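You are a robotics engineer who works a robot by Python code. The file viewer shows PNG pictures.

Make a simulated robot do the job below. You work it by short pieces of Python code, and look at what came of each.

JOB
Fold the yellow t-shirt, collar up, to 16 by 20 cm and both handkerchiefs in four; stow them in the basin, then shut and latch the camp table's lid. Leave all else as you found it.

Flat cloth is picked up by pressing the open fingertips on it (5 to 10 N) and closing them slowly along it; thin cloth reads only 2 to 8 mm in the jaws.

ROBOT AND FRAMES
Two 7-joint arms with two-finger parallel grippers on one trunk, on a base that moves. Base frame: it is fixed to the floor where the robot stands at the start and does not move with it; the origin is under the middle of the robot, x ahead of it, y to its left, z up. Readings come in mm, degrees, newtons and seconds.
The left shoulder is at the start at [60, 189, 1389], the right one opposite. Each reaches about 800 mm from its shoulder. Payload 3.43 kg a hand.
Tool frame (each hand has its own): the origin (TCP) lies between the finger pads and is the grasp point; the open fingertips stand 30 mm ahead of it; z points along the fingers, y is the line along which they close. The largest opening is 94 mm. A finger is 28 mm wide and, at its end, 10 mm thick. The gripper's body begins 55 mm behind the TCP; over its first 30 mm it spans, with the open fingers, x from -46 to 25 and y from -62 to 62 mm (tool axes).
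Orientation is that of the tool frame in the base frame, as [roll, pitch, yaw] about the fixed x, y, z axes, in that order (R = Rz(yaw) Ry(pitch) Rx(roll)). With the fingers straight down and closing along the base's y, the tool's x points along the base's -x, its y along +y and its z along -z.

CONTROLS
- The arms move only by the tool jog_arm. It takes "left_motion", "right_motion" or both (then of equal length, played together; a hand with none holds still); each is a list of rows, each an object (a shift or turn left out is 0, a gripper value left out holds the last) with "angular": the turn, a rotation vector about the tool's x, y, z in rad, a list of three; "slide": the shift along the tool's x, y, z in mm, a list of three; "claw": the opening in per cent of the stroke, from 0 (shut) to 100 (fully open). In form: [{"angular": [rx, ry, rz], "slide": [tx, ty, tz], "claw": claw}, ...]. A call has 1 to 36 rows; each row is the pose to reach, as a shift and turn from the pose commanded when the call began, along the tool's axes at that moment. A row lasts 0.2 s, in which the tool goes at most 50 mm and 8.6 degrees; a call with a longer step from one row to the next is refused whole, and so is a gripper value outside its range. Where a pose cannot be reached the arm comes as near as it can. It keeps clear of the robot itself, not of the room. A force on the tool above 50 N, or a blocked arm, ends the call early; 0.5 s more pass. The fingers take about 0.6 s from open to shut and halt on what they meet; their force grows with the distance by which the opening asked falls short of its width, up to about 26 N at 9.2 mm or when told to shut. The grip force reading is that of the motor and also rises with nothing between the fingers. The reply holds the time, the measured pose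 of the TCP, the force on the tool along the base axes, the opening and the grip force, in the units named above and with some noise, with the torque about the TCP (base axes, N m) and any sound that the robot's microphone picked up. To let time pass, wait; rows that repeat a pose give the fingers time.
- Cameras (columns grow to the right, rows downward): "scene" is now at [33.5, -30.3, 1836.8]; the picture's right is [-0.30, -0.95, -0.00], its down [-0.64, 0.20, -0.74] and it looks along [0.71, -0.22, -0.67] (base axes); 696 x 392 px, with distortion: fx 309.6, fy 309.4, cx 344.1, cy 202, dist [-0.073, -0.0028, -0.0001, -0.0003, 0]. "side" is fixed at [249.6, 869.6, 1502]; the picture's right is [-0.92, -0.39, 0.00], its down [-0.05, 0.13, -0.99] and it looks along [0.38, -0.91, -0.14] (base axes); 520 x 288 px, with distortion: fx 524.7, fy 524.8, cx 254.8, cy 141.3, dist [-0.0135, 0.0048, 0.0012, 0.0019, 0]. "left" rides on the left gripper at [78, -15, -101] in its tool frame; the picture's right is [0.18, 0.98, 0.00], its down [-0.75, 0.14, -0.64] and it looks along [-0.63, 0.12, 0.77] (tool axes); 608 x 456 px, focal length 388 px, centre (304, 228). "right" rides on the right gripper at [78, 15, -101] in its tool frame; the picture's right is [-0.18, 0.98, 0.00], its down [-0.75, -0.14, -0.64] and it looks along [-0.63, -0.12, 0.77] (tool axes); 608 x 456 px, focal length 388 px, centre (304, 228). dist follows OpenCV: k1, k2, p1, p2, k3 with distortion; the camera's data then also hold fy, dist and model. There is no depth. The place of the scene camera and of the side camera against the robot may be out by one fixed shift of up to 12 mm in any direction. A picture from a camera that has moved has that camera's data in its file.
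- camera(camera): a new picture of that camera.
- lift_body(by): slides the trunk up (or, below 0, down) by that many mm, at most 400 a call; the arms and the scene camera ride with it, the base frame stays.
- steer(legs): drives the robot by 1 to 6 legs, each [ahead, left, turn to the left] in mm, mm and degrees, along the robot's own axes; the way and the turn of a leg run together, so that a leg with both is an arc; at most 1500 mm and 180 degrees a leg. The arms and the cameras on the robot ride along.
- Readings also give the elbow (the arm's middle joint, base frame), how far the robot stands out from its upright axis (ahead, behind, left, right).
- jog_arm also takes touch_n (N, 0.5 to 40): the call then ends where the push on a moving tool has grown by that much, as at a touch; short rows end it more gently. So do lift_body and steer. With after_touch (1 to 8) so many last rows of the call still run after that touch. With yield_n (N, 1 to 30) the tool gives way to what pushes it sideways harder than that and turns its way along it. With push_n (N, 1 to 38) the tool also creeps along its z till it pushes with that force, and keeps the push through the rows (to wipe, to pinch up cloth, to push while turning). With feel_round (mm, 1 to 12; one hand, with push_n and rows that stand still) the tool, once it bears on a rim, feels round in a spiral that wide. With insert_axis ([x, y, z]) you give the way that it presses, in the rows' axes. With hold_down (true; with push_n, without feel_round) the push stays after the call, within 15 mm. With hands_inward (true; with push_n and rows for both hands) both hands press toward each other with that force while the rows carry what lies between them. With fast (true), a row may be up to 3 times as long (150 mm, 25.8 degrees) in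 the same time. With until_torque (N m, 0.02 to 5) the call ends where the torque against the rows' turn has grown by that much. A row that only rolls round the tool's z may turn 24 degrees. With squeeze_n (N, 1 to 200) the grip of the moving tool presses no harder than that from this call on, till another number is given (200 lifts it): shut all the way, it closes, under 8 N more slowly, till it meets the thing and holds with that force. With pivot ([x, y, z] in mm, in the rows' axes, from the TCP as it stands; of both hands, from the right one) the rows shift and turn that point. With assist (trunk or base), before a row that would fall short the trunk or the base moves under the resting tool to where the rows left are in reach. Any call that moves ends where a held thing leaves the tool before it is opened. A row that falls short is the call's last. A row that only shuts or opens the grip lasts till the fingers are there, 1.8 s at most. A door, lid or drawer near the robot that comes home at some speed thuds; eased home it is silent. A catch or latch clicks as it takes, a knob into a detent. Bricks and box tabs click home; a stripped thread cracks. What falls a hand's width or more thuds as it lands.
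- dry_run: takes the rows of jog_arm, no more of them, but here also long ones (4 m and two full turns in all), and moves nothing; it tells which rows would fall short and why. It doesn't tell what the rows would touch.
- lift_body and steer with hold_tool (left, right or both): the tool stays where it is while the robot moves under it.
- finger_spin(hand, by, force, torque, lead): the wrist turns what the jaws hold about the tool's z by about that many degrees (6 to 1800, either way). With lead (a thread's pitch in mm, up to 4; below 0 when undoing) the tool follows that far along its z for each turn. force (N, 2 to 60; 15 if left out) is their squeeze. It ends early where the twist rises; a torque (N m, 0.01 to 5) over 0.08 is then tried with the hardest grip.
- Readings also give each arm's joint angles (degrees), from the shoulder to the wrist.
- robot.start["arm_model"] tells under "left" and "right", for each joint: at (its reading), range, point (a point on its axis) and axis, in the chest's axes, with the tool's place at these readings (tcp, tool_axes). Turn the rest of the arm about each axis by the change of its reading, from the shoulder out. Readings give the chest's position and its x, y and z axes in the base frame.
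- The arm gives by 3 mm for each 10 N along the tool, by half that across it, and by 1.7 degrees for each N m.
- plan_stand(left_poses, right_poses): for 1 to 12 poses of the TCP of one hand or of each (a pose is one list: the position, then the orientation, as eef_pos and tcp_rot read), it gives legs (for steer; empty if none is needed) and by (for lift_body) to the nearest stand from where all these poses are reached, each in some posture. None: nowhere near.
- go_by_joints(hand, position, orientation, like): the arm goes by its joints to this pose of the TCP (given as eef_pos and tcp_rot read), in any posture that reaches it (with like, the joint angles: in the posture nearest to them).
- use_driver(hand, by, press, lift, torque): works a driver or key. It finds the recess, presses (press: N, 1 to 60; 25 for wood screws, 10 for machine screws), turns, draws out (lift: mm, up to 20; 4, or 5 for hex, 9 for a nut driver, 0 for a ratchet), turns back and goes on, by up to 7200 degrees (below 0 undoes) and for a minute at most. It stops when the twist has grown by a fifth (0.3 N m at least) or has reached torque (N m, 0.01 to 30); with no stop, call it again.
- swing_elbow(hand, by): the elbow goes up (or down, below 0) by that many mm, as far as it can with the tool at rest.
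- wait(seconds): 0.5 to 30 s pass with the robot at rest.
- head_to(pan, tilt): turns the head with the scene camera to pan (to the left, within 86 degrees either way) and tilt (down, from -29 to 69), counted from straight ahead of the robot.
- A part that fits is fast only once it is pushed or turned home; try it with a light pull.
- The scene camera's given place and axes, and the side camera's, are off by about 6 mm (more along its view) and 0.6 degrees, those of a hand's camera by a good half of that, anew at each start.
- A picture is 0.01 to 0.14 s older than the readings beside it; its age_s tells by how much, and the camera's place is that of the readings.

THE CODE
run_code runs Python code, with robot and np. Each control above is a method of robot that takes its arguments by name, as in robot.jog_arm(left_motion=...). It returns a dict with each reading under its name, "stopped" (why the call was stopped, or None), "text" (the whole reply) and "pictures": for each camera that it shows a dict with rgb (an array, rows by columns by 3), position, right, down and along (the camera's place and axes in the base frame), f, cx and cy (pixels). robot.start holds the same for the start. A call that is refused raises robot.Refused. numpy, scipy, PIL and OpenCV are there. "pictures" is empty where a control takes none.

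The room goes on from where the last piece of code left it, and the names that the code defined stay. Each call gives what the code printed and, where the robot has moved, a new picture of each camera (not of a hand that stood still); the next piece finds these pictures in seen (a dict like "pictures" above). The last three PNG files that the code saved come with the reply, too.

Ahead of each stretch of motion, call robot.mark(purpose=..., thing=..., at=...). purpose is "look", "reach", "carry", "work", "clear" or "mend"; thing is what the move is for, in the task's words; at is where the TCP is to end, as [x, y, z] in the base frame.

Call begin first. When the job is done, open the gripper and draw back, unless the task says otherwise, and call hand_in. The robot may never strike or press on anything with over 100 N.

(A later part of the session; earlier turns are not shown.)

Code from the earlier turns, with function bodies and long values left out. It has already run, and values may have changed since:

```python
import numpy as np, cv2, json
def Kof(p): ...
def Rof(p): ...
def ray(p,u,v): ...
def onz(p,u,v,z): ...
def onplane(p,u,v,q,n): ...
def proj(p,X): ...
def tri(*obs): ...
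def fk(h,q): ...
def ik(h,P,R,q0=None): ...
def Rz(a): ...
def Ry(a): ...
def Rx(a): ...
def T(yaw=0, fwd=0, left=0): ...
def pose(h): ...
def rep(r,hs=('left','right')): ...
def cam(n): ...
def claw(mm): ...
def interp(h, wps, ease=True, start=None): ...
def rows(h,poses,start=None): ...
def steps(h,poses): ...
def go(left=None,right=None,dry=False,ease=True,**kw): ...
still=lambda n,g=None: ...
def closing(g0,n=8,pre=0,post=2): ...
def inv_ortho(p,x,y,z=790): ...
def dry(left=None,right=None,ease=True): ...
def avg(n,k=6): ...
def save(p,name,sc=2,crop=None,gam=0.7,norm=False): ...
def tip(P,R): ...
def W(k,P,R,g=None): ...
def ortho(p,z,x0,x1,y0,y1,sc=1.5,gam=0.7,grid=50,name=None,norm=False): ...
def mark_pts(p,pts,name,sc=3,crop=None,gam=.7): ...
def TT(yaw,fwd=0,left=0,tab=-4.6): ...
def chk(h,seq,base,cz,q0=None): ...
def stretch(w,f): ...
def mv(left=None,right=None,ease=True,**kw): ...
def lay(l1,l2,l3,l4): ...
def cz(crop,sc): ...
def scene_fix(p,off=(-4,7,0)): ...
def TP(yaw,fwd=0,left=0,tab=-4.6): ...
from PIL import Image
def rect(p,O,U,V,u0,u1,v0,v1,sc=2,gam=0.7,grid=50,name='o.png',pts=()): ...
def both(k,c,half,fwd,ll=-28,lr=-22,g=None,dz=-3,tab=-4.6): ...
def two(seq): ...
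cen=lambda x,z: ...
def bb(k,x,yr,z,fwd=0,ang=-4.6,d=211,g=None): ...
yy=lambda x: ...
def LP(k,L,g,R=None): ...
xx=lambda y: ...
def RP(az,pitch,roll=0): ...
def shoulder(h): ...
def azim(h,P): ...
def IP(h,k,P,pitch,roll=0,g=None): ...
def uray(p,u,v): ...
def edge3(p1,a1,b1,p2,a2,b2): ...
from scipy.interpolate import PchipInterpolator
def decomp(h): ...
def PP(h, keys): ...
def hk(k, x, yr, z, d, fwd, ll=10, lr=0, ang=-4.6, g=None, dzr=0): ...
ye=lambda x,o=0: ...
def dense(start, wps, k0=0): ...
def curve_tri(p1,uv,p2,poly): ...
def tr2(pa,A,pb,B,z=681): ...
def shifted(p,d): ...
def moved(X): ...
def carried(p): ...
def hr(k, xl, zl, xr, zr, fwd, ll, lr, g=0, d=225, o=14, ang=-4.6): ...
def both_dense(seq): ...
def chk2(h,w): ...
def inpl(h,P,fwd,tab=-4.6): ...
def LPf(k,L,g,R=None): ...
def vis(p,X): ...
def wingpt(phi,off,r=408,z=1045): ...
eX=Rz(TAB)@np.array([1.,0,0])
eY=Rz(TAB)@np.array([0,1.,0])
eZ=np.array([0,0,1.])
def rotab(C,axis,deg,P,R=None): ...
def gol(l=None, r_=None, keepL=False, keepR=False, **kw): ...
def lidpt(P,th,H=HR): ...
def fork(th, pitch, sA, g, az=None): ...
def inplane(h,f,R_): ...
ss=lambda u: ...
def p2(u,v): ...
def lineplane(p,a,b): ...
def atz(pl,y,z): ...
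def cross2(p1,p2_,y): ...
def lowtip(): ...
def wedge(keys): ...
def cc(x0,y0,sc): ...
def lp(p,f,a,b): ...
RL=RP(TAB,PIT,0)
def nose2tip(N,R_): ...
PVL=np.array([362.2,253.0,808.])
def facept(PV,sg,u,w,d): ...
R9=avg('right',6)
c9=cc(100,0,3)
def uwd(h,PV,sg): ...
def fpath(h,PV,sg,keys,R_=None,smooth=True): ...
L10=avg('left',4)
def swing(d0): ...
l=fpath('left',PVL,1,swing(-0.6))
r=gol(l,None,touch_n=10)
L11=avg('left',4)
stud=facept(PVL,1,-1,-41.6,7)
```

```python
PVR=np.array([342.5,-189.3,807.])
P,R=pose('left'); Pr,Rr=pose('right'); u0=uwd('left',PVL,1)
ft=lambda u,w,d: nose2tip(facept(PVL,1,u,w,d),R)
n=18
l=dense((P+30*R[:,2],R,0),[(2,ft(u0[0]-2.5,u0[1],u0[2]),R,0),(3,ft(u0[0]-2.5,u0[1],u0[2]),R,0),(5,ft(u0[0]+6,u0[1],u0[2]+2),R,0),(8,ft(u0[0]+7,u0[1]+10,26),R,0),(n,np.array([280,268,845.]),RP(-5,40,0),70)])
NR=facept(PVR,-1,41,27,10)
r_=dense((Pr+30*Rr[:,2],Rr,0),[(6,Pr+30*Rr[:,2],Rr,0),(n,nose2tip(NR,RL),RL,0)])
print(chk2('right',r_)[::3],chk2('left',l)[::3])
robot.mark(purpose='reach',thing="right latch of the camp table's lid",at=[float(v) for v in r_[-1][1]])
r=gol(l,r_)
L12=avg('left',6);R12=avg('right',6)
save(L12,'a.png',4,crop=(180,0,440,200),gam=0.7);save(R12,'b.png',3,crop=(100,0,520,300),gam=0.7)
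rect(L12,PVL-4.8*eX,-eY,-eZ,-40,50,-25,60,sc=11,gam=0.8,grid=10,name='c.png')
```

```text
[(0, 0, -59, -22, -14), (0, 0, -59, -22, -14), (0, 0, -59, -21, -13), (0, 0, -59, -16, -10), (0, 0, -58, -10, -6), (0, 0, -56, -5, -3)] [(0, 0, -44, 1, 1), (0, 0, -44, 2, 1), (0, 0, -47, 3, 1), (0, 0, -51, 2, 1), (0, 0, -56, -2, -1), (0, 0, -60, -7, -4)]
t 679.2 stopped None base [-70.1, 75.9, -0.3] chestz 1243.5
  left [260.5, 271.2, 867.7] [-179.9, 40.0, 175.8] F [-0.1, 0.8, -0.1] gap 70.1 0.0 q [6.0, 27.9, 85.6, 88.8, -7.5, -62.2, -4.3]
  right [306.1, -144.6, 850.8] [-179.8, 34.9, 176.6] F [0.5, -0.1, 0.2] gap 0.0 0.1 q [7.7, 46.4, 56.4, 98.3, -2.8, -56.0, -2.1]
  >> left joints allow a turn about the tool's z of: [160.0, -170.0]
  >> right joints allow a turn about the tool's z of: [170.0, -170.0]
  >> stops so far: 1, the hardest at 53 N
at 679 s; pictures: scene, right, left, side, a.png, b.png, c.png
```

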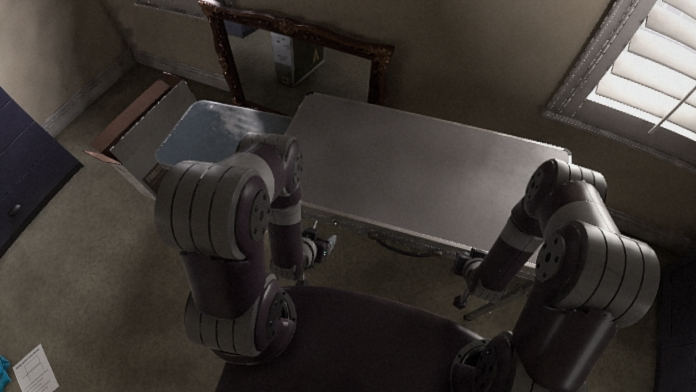

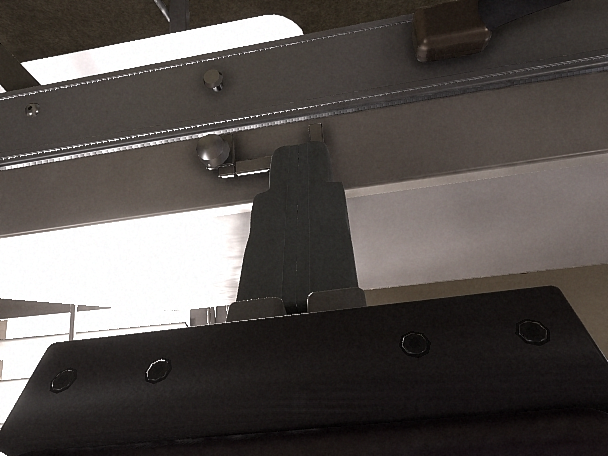

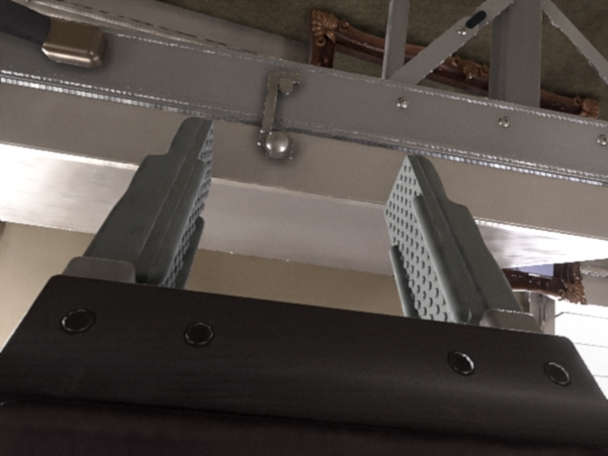

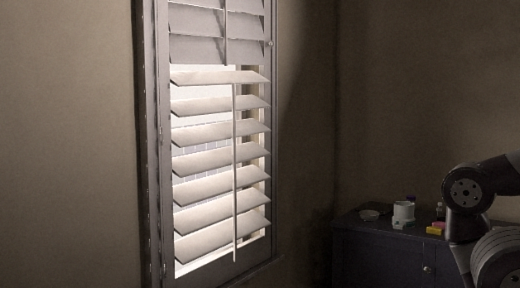

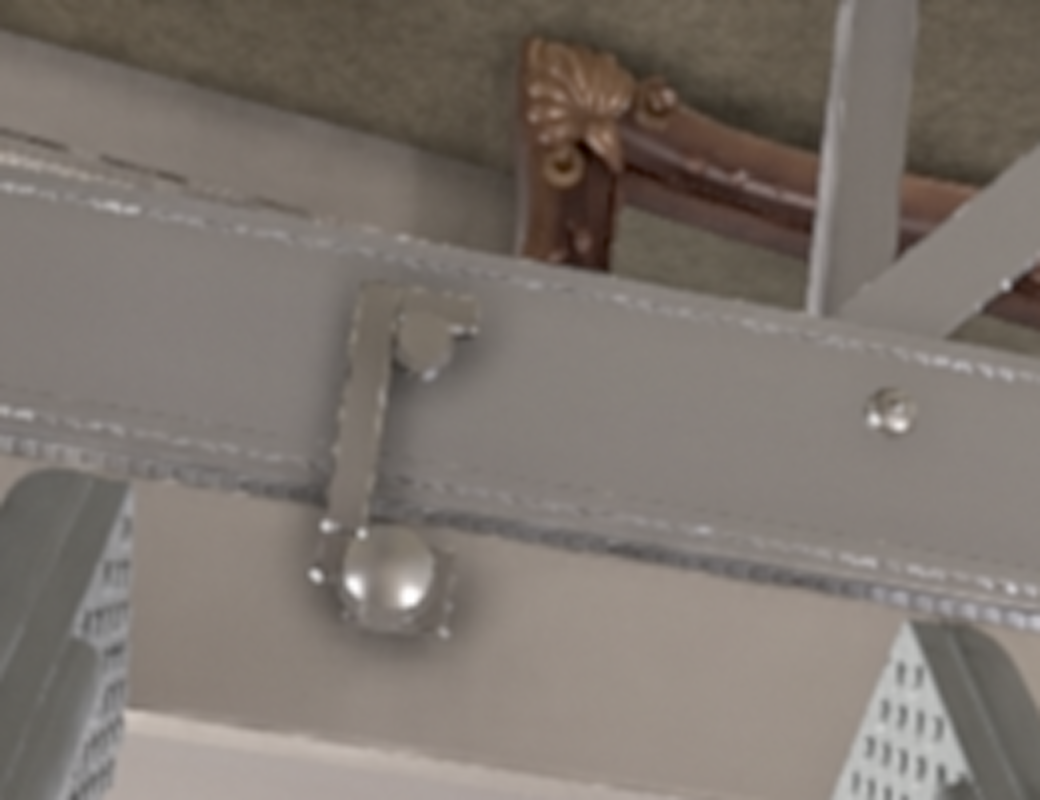

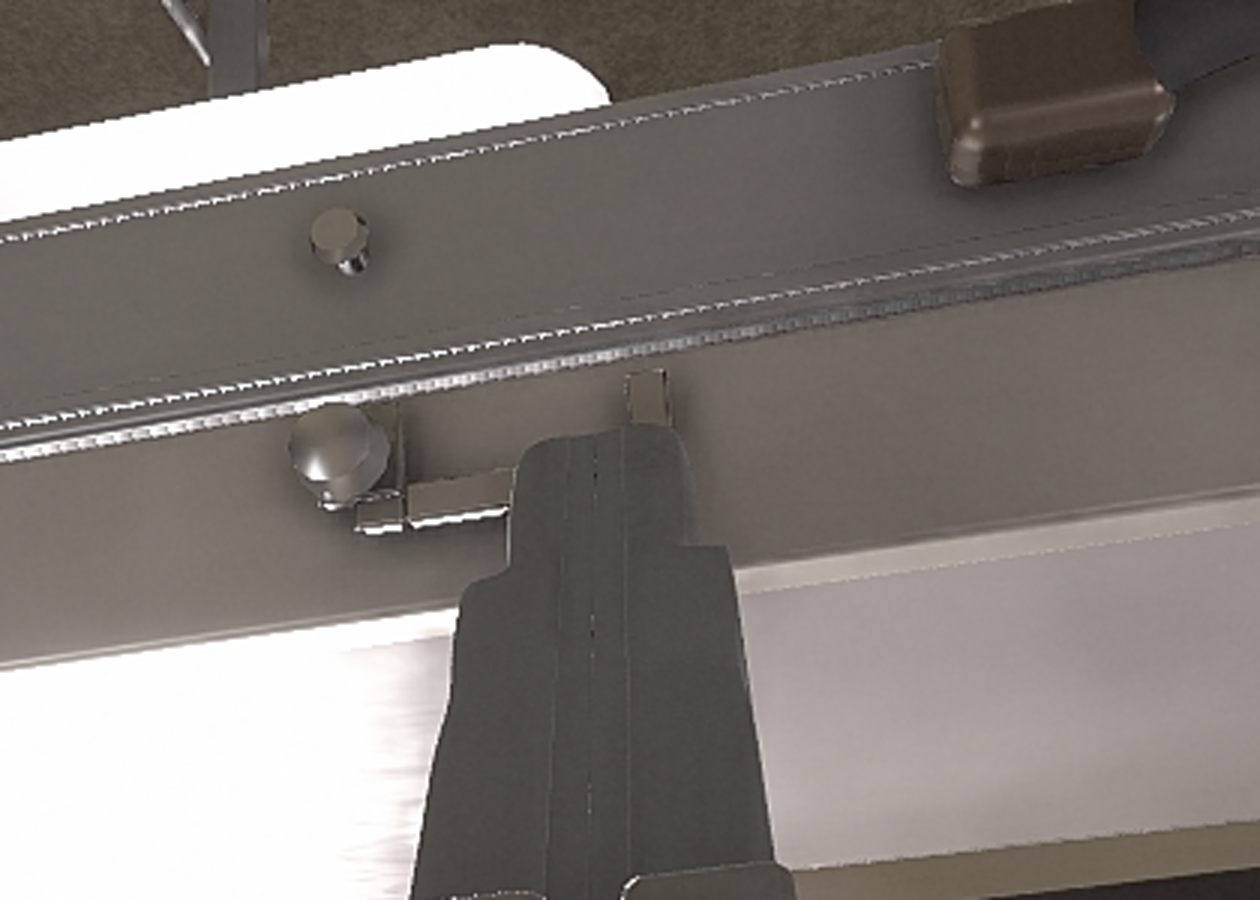

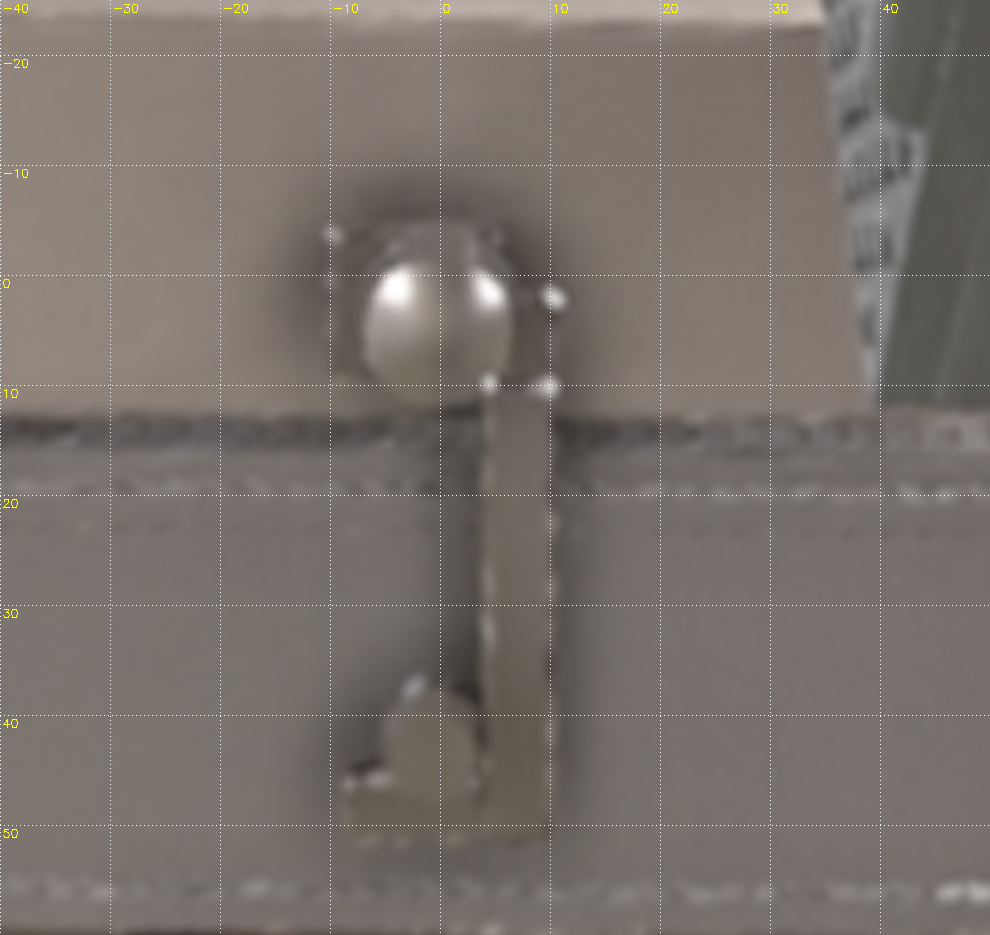

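```python
for nm,a,b in [('toe end mid',(987,305),(646,372)),('bar near corner',(738,440),(359,531)),('knob',(728,368),(331,452)),('stud head',(702,175),(337,234)),('rivet',(169,246),None)]:
    X,e=tri((R9,*c9(*a)),(R12,*(c9(*b) if b else (32,109)))); d=X-PVR; print(nm,X,e,'u,w,d',np.round([d@eY,d[2],-d@eX],1))
print(uwd('right',PVR,-1))
Pr,Rr=pose('right'); f=Pr+30*Rr[:,2]
mark_pts(R12,[f+14*Rr[:,0],f+14*Rr[:,0]+10*Rr[:,1],f+14*Rr[:,0]-10*Rr[:,1]],'a.png',sc=6,crop=(230,100,380,220))
```

```text
toe end mid [ 342.2 -142.   797.3] [0.6, 0.6] u,w,d [47.2 -9.7  3. ]
bar near corner [ 340.6 -188.8  815.1] [0.7, 0.7] u,w,d [0.4 8.1 1.9]
knob [ 331.7 -188.8  805.8] [0.6, 0.6] u,w,d [-0.1 -1.2 10.8]
stud head [ 335.9 -188.   765.2] [0.6, 0.6] u,w,d [  0.9 -41.8   6.7]
rivet [ 336.2 -291.5  757.4] [0.6, 0.6] u,w,d [-102.4  -49.6    0.4]
[42.4 27.2 10.3]
at 679 s; pictures: a.png
```

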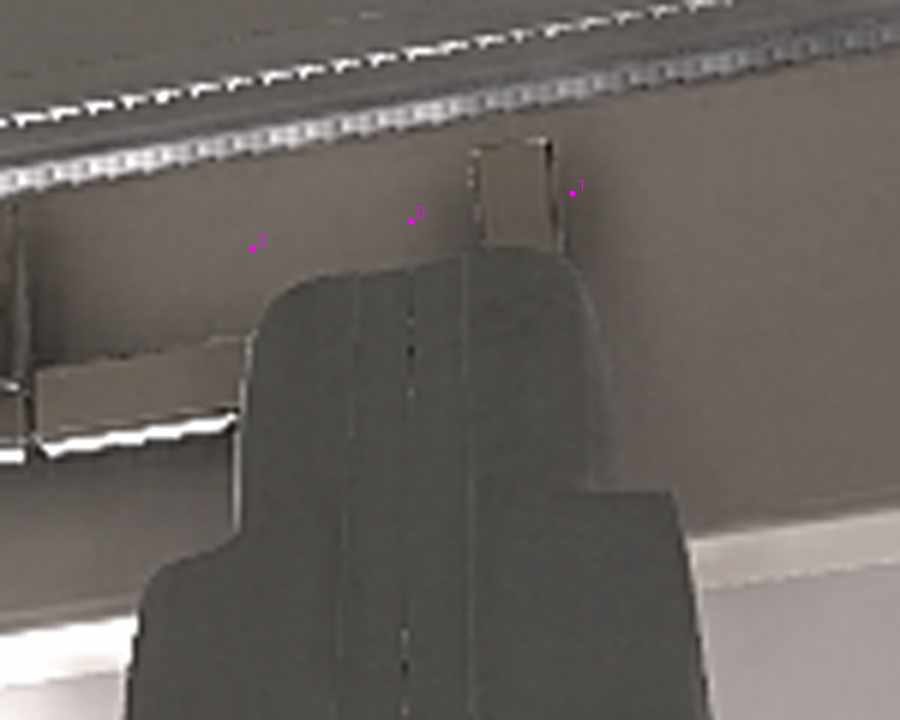

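```python
PVR=np.array([343.3,-188.8,803.3])
r_=fpath('right',PVR,-1,[(4,42,16.5,5.5),(6,42,15,3.5),(18,42,14.5,-8.5)])
robot.mark(purpose='reach',thing="right latch of the camp table's lid",at=[float(v) for v in tip(nose2tip(facept(PVR,-1,42,14.5,-2),RL),RL)])
r=gol(None,r_,touch_n=2.5)
u0=uwd('right',PVR,-1); print(u0)
R13=avg('right',3); save(R13,'a.png',4,crop=(160,40,420,260))
if r['stopped'] and -7<u0[2]<2.5 and r['right_wrist_force'][2]<2:
    r_=fpath('right',PVR,-1,swing(u0[2]+1.3))
    robot.mark(purpose='work',thing="right latch of the camp table's lid",at=[float(v) for v in r_[-1][1]])
    r=gol(None,r_,touch_n=10)
    print(uwd('right',PVR,-1))
    R14=avg('right',4); save(R14,'b.png',4,crop=(160,60,420,300))
```

```text
t 682.1 stopped stopped in row 12 (right hand): the force on the tool changed by as much as was asked; the commanded pose now lies on the row's line, as far along as the tool got base [-70.1, 75.9, -0.3] chestz 1243.5
  right [317.0, -145.7, 835.2] [-179.8, 34.9, 176.6] F [0.7, -0.1, 0.5] gap 0.0 0.1 q [7.4, 49.9, 55.4, 94.2, -2.7, -54.4, -1.9]
  >> right joints allow a turn about the tool's z of: [170.0, -170.0]
  >> stops so far: 1, the hardest at 53 N
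  >> stopped in row 12 (right hand): the force on the tool changed by as much as was asked; the commanded pose now lies on the row's line, as far along as the tool got
[41.4 15.3  0.1]
t 686.5 stopped None base [-70.1, 75.9, -0.3] chestz 1243.5
  right [314.1, -167.5, 783.6] [-179.9, 34.9, 176.7] F [0.1, 3.0, -0.5] gap 0.0 0.1 q [13.8, 61.4, 54.5, 83.6, -7.5, -54.2, -4.4]
  >> right joints allow a turn about the tool's z of: [170.0, -160.0]
  >> stops so far: 1, the hardest at 53 N
[ 19.5 -36.3   1.7]
at 687 s; pictures: scene, right, side, a.png, b.png
```

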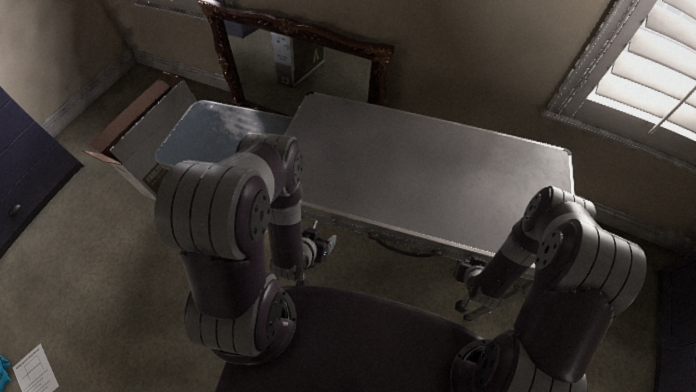

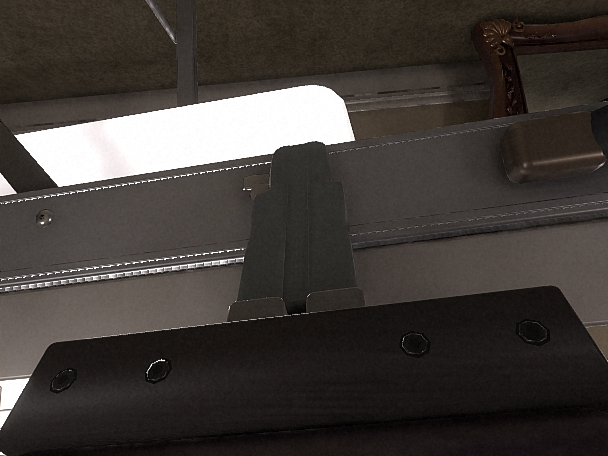

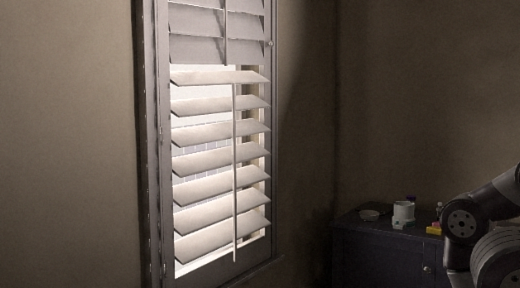

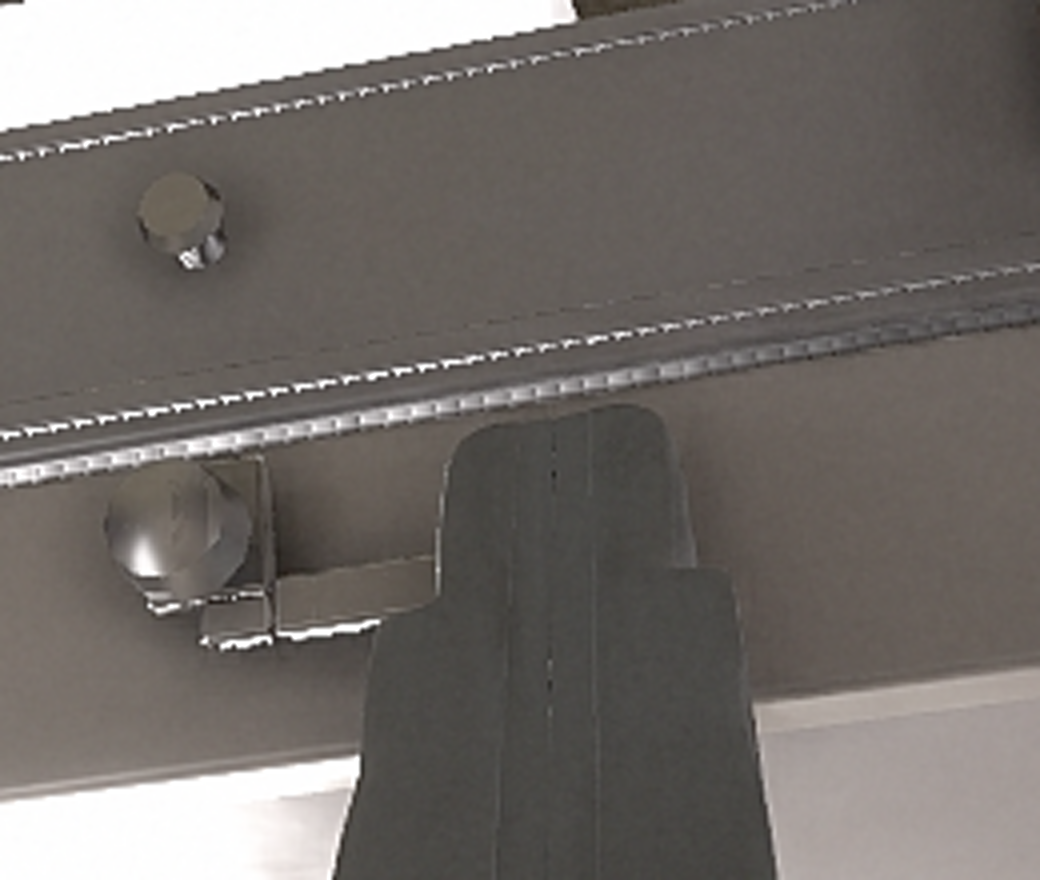

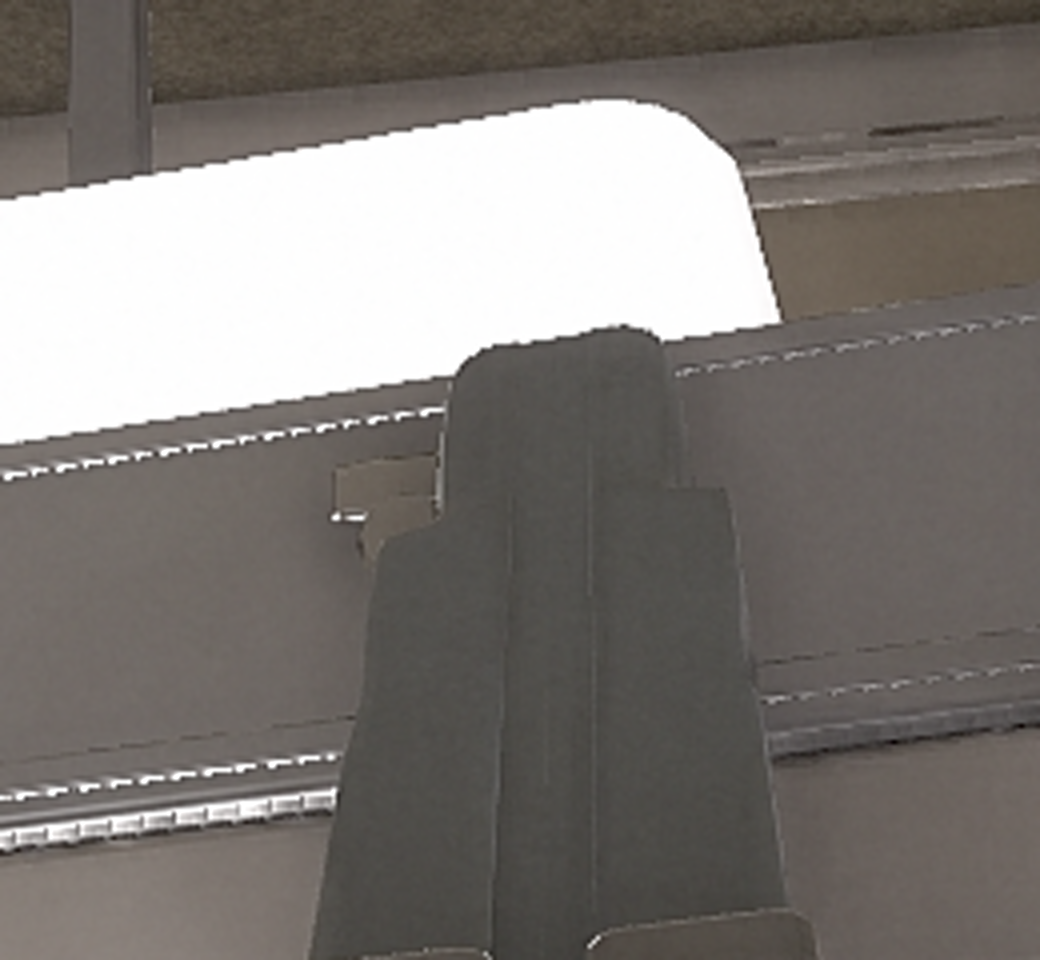

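```python
Pr,Rr=pose('right'); u0=uwd('right',PVR,-1)
ft=lambda u,w,d: nose2tip(facept(PVR,-1,u,w,d),Rr)
n=17
r_=dense((Pr+30*Rr[:,2],Rr,0),[(2,ft(u0[0]-3,u0[1],u0[2]-.5),Rr,0),(3,ft(u0[0]-3,u0[1],u0[2]-.5),Rr,0),(5,ft(u0[0]+6,u0[1],u0[2]+2),Rr,0),(8,ft(u0[0]+7,u0[1]+10,28),Rr,0),(n,np.array([262,-195,842.]),RP(-3,38,0),70)])
print(chk2('right',r_)[::4])
robot.mark(purpose='clear',thing="right latch of the camp table's lid",at=[float(v) for v in r_[-1][1]])
r=gol(None,r_)
R15=avg('right',6);L15=avg('left',6);S15=avg('scene',6)
rect(R15,PVR+2.7*eZ-3*eX,-eY,-eZ,-50,40,-25,60,sc=11,gam=0.6,grid=10,name='a.png')
rect(L15,PVL-4.8*eX,-eY,-eZ,-40,50,-25,60,sc=11,gam=0.8,grid=10,name='b.png')
save(S15,'c.png',2,gam=0.6)
```

```text
[(0, 0, -53, -7, -4), (0, 0, -54, -6, -3), (0, 0, -60, -6, -5), (0, 0, -64, -13, -10), (0, 0, -66, -18, -14)]
t 691.0 stopped None base [-70.1, 75.9, -0.3] chestz 1243.4
  right [243.6, -194.4, 865.7] [179.8, 37.8, 176.9] F [0.5, -0.3, 0.2] gap 70.4 0.0 q [31.9, 43.8, 62.7, 103.5, -19.3, -65.4, -15.3]
  >> right joints allow a turn about the tool's z of: [190.0, -160.0]
  >> stops so far: 1, the hardest at 53 N
at 691 s; pictures: scene, right, side, a.png, b.png, c.png
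```

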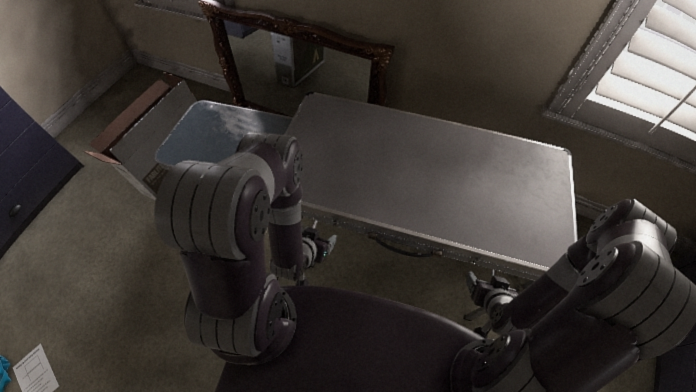

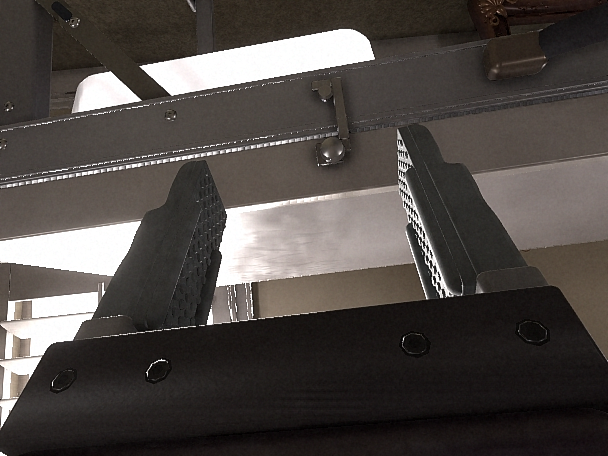

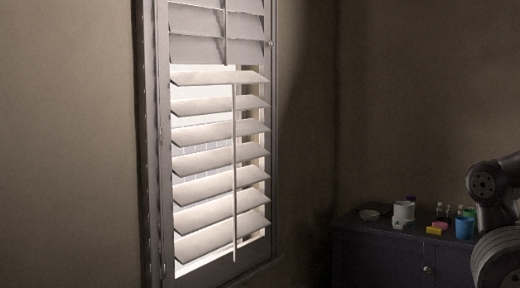

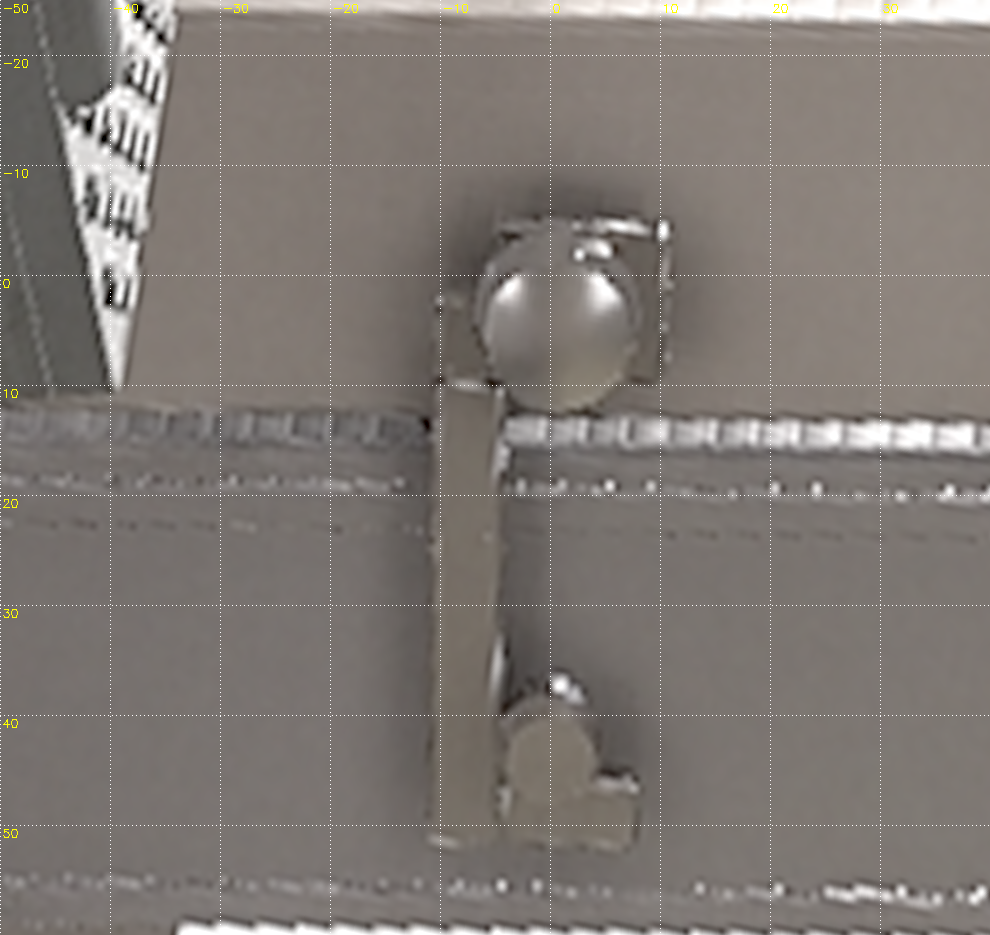

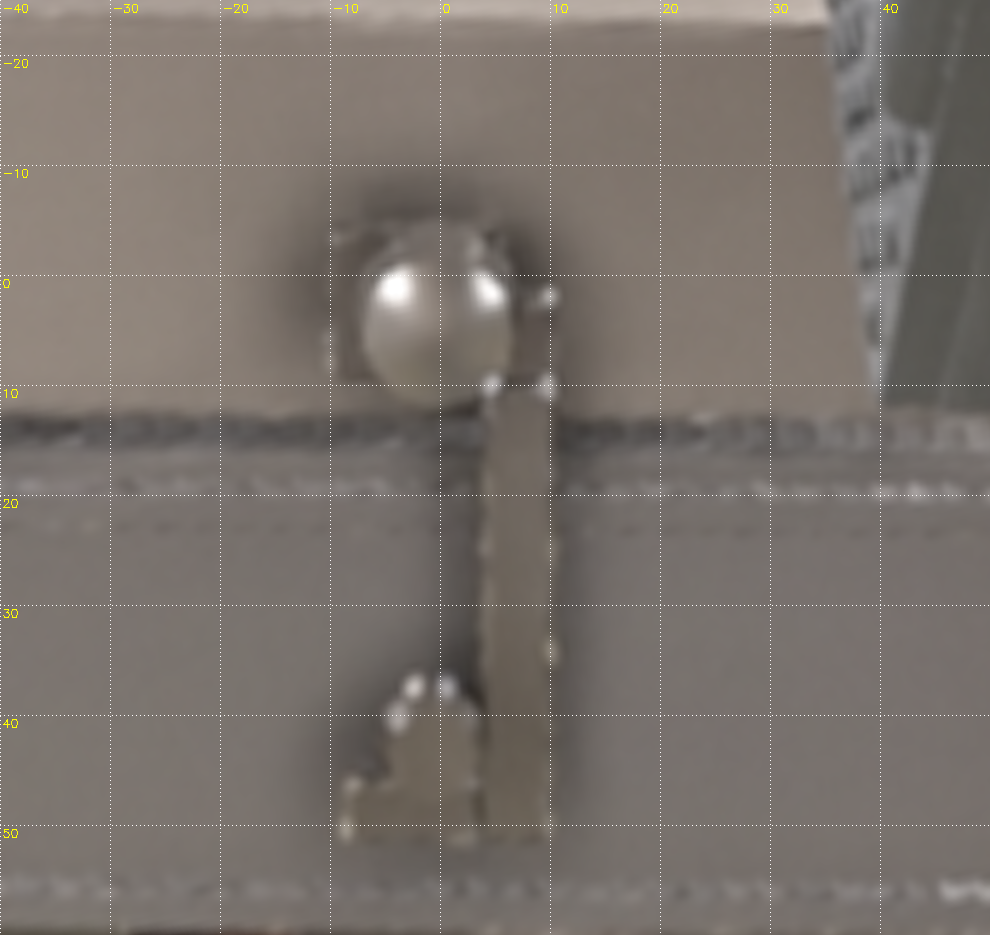

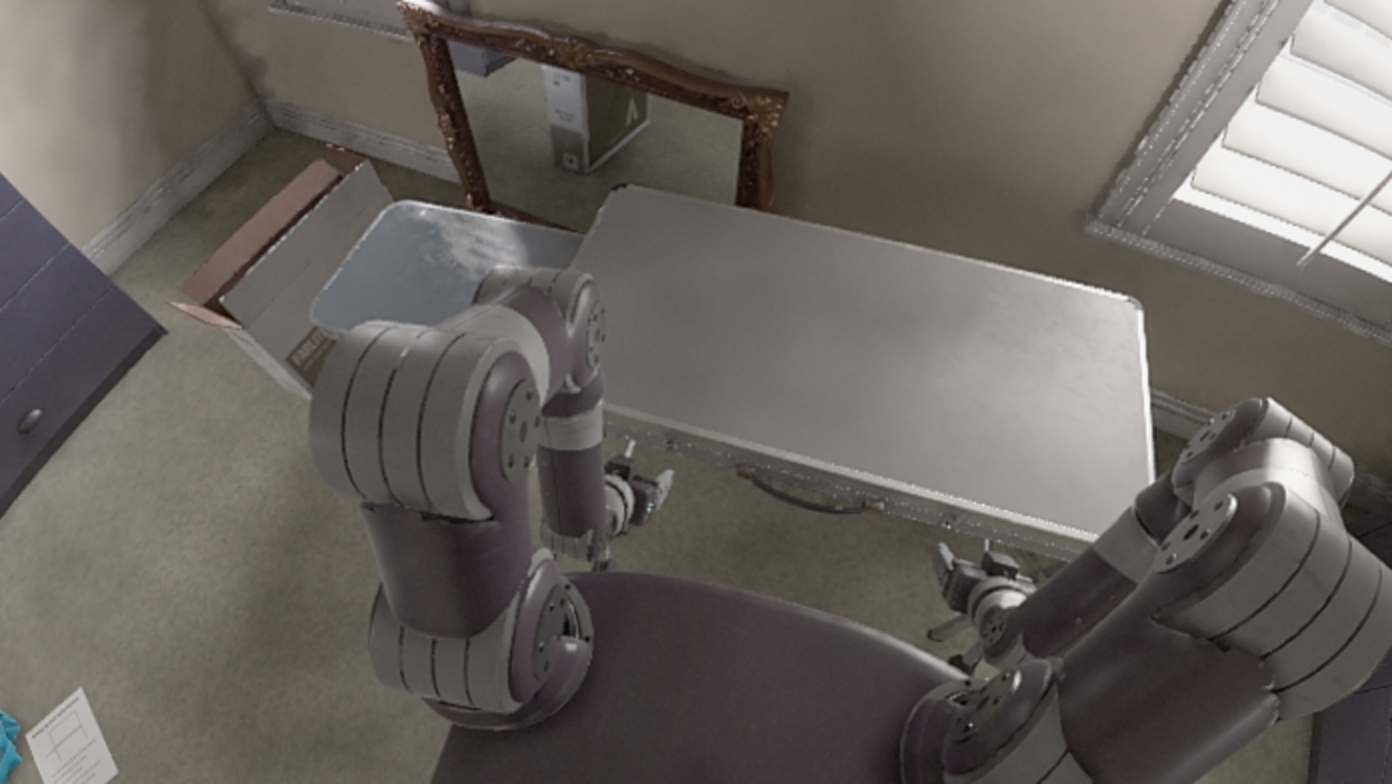

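```python
Pr,Rr=pose('right')
robot.mark(purpose='clear',thing="camp table's lid",at=[float(Pr[0]),float(Pr[1]),float(Pr[2]+120)])
r=rep(robot.lift_body(by=120))
S16=avg('scene',6); save(S16,'a.png',2,gam=0.6)
s0=robot.start['pictures']['scene']
a=ortho(scene_fix(s0,(-3,9,0)),792,250,950,-620,1000,sc=0.85,gam=0.6,grid=100,norm=True)
b=ortho(scene_fix(S16,(-3,9,0)),792,250,950,-620,1000,sc=0.85,gam=0.6,grid=100,norm=True)
Image.fromarray(np.vstack([a,b])).save('b.png')
```

```text
t 693.0 stopped None base [-70.1, 75.9, -0.3] chestz 1356.6
  left [260.1, 270.2, 987.3] [-179.9, 40.0, 175.7] F [0.2, 0.2, -0.1] gap 70.1 0.0 q [5.8, 26.7, 84.7, 91.0, -7.4, -62.2, -4.2]
  right [243.7, -194.8, 985.5] [179.8, 37.8, 176.9] F [0.6, -0.1, 0.1] gap 70.4 0.0 q [32.0, 43.0, 61.6, 105.6, -19.3, -65.6, -15.5]
  >> stops so far: 1, the hardest at 53 N
at 693 s; pictures: scene, right, left, side, a.png, b.png
```

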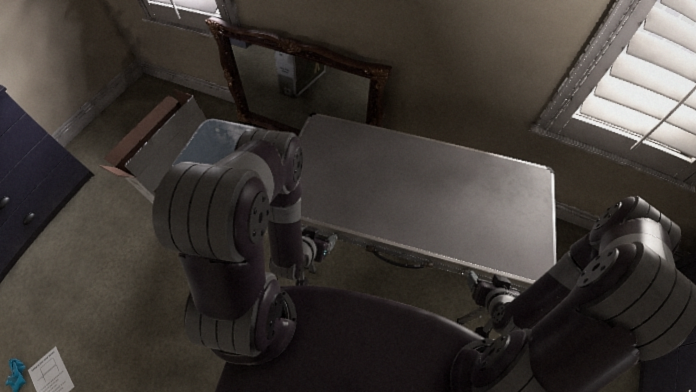

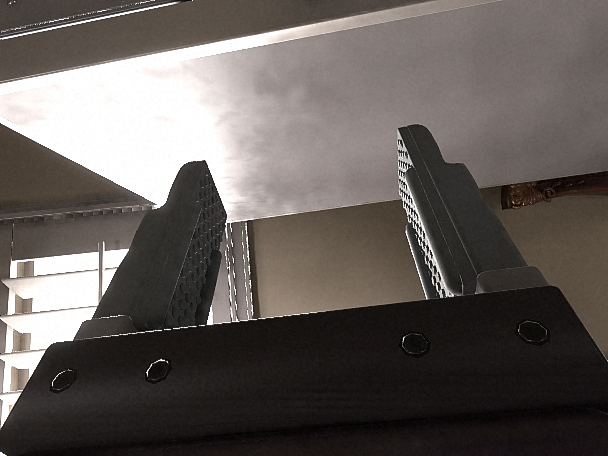

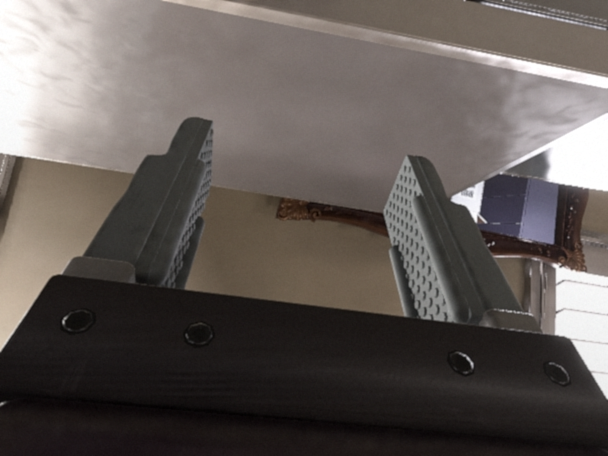

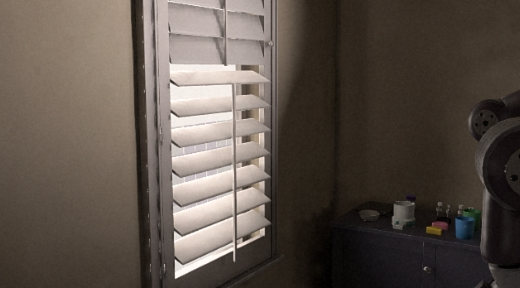

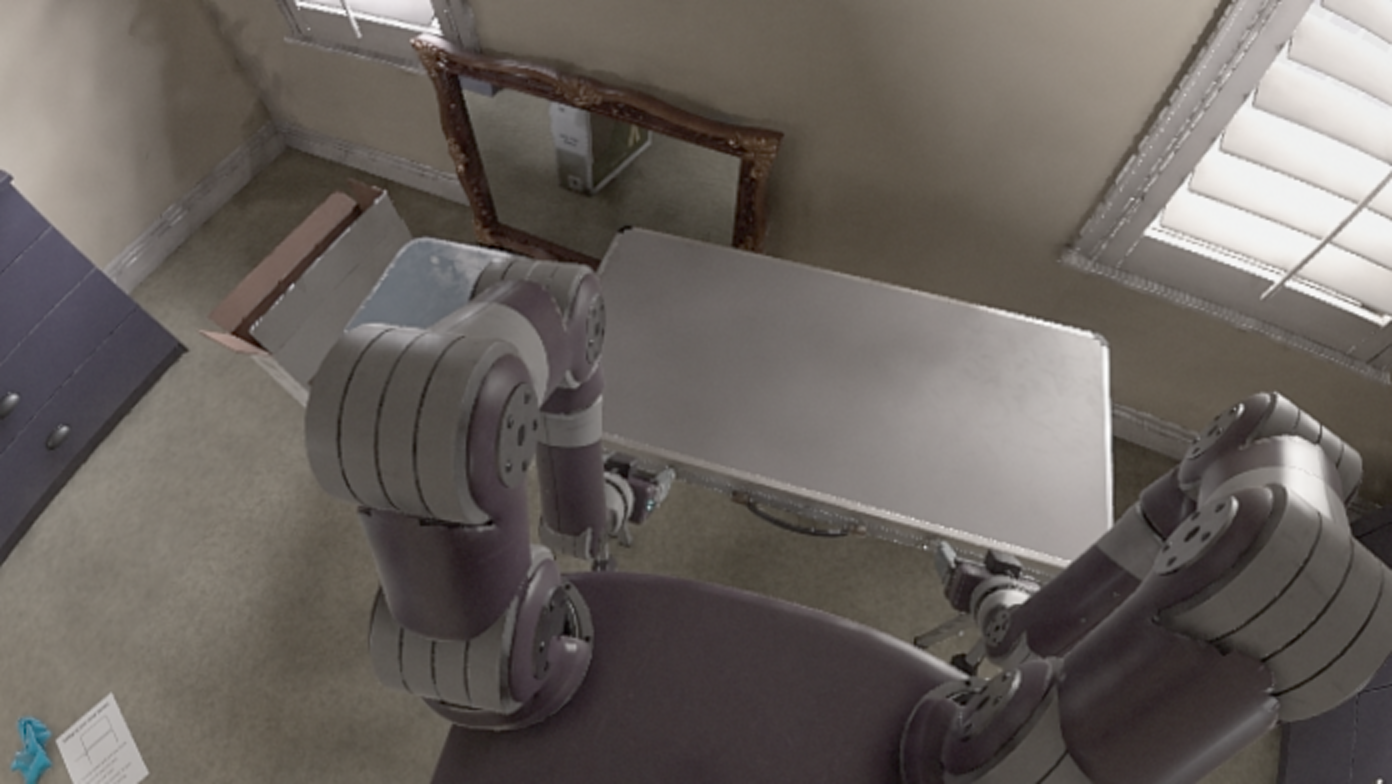

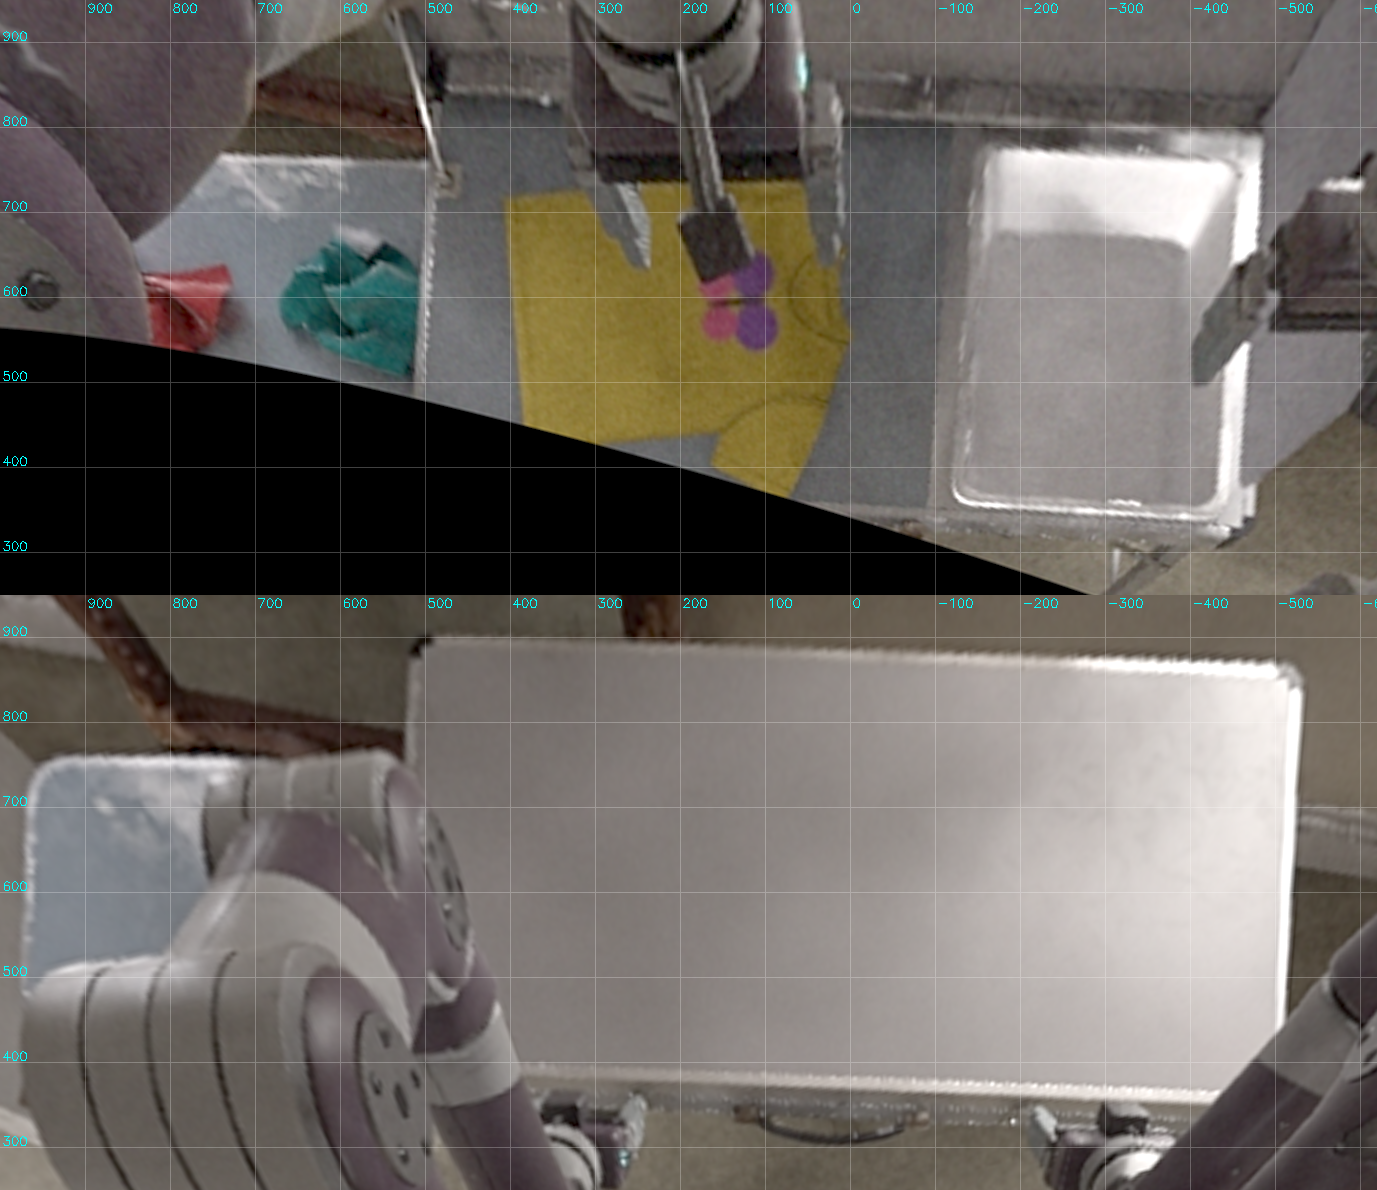

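Request:
hand_in()

```text
Handed in.
```

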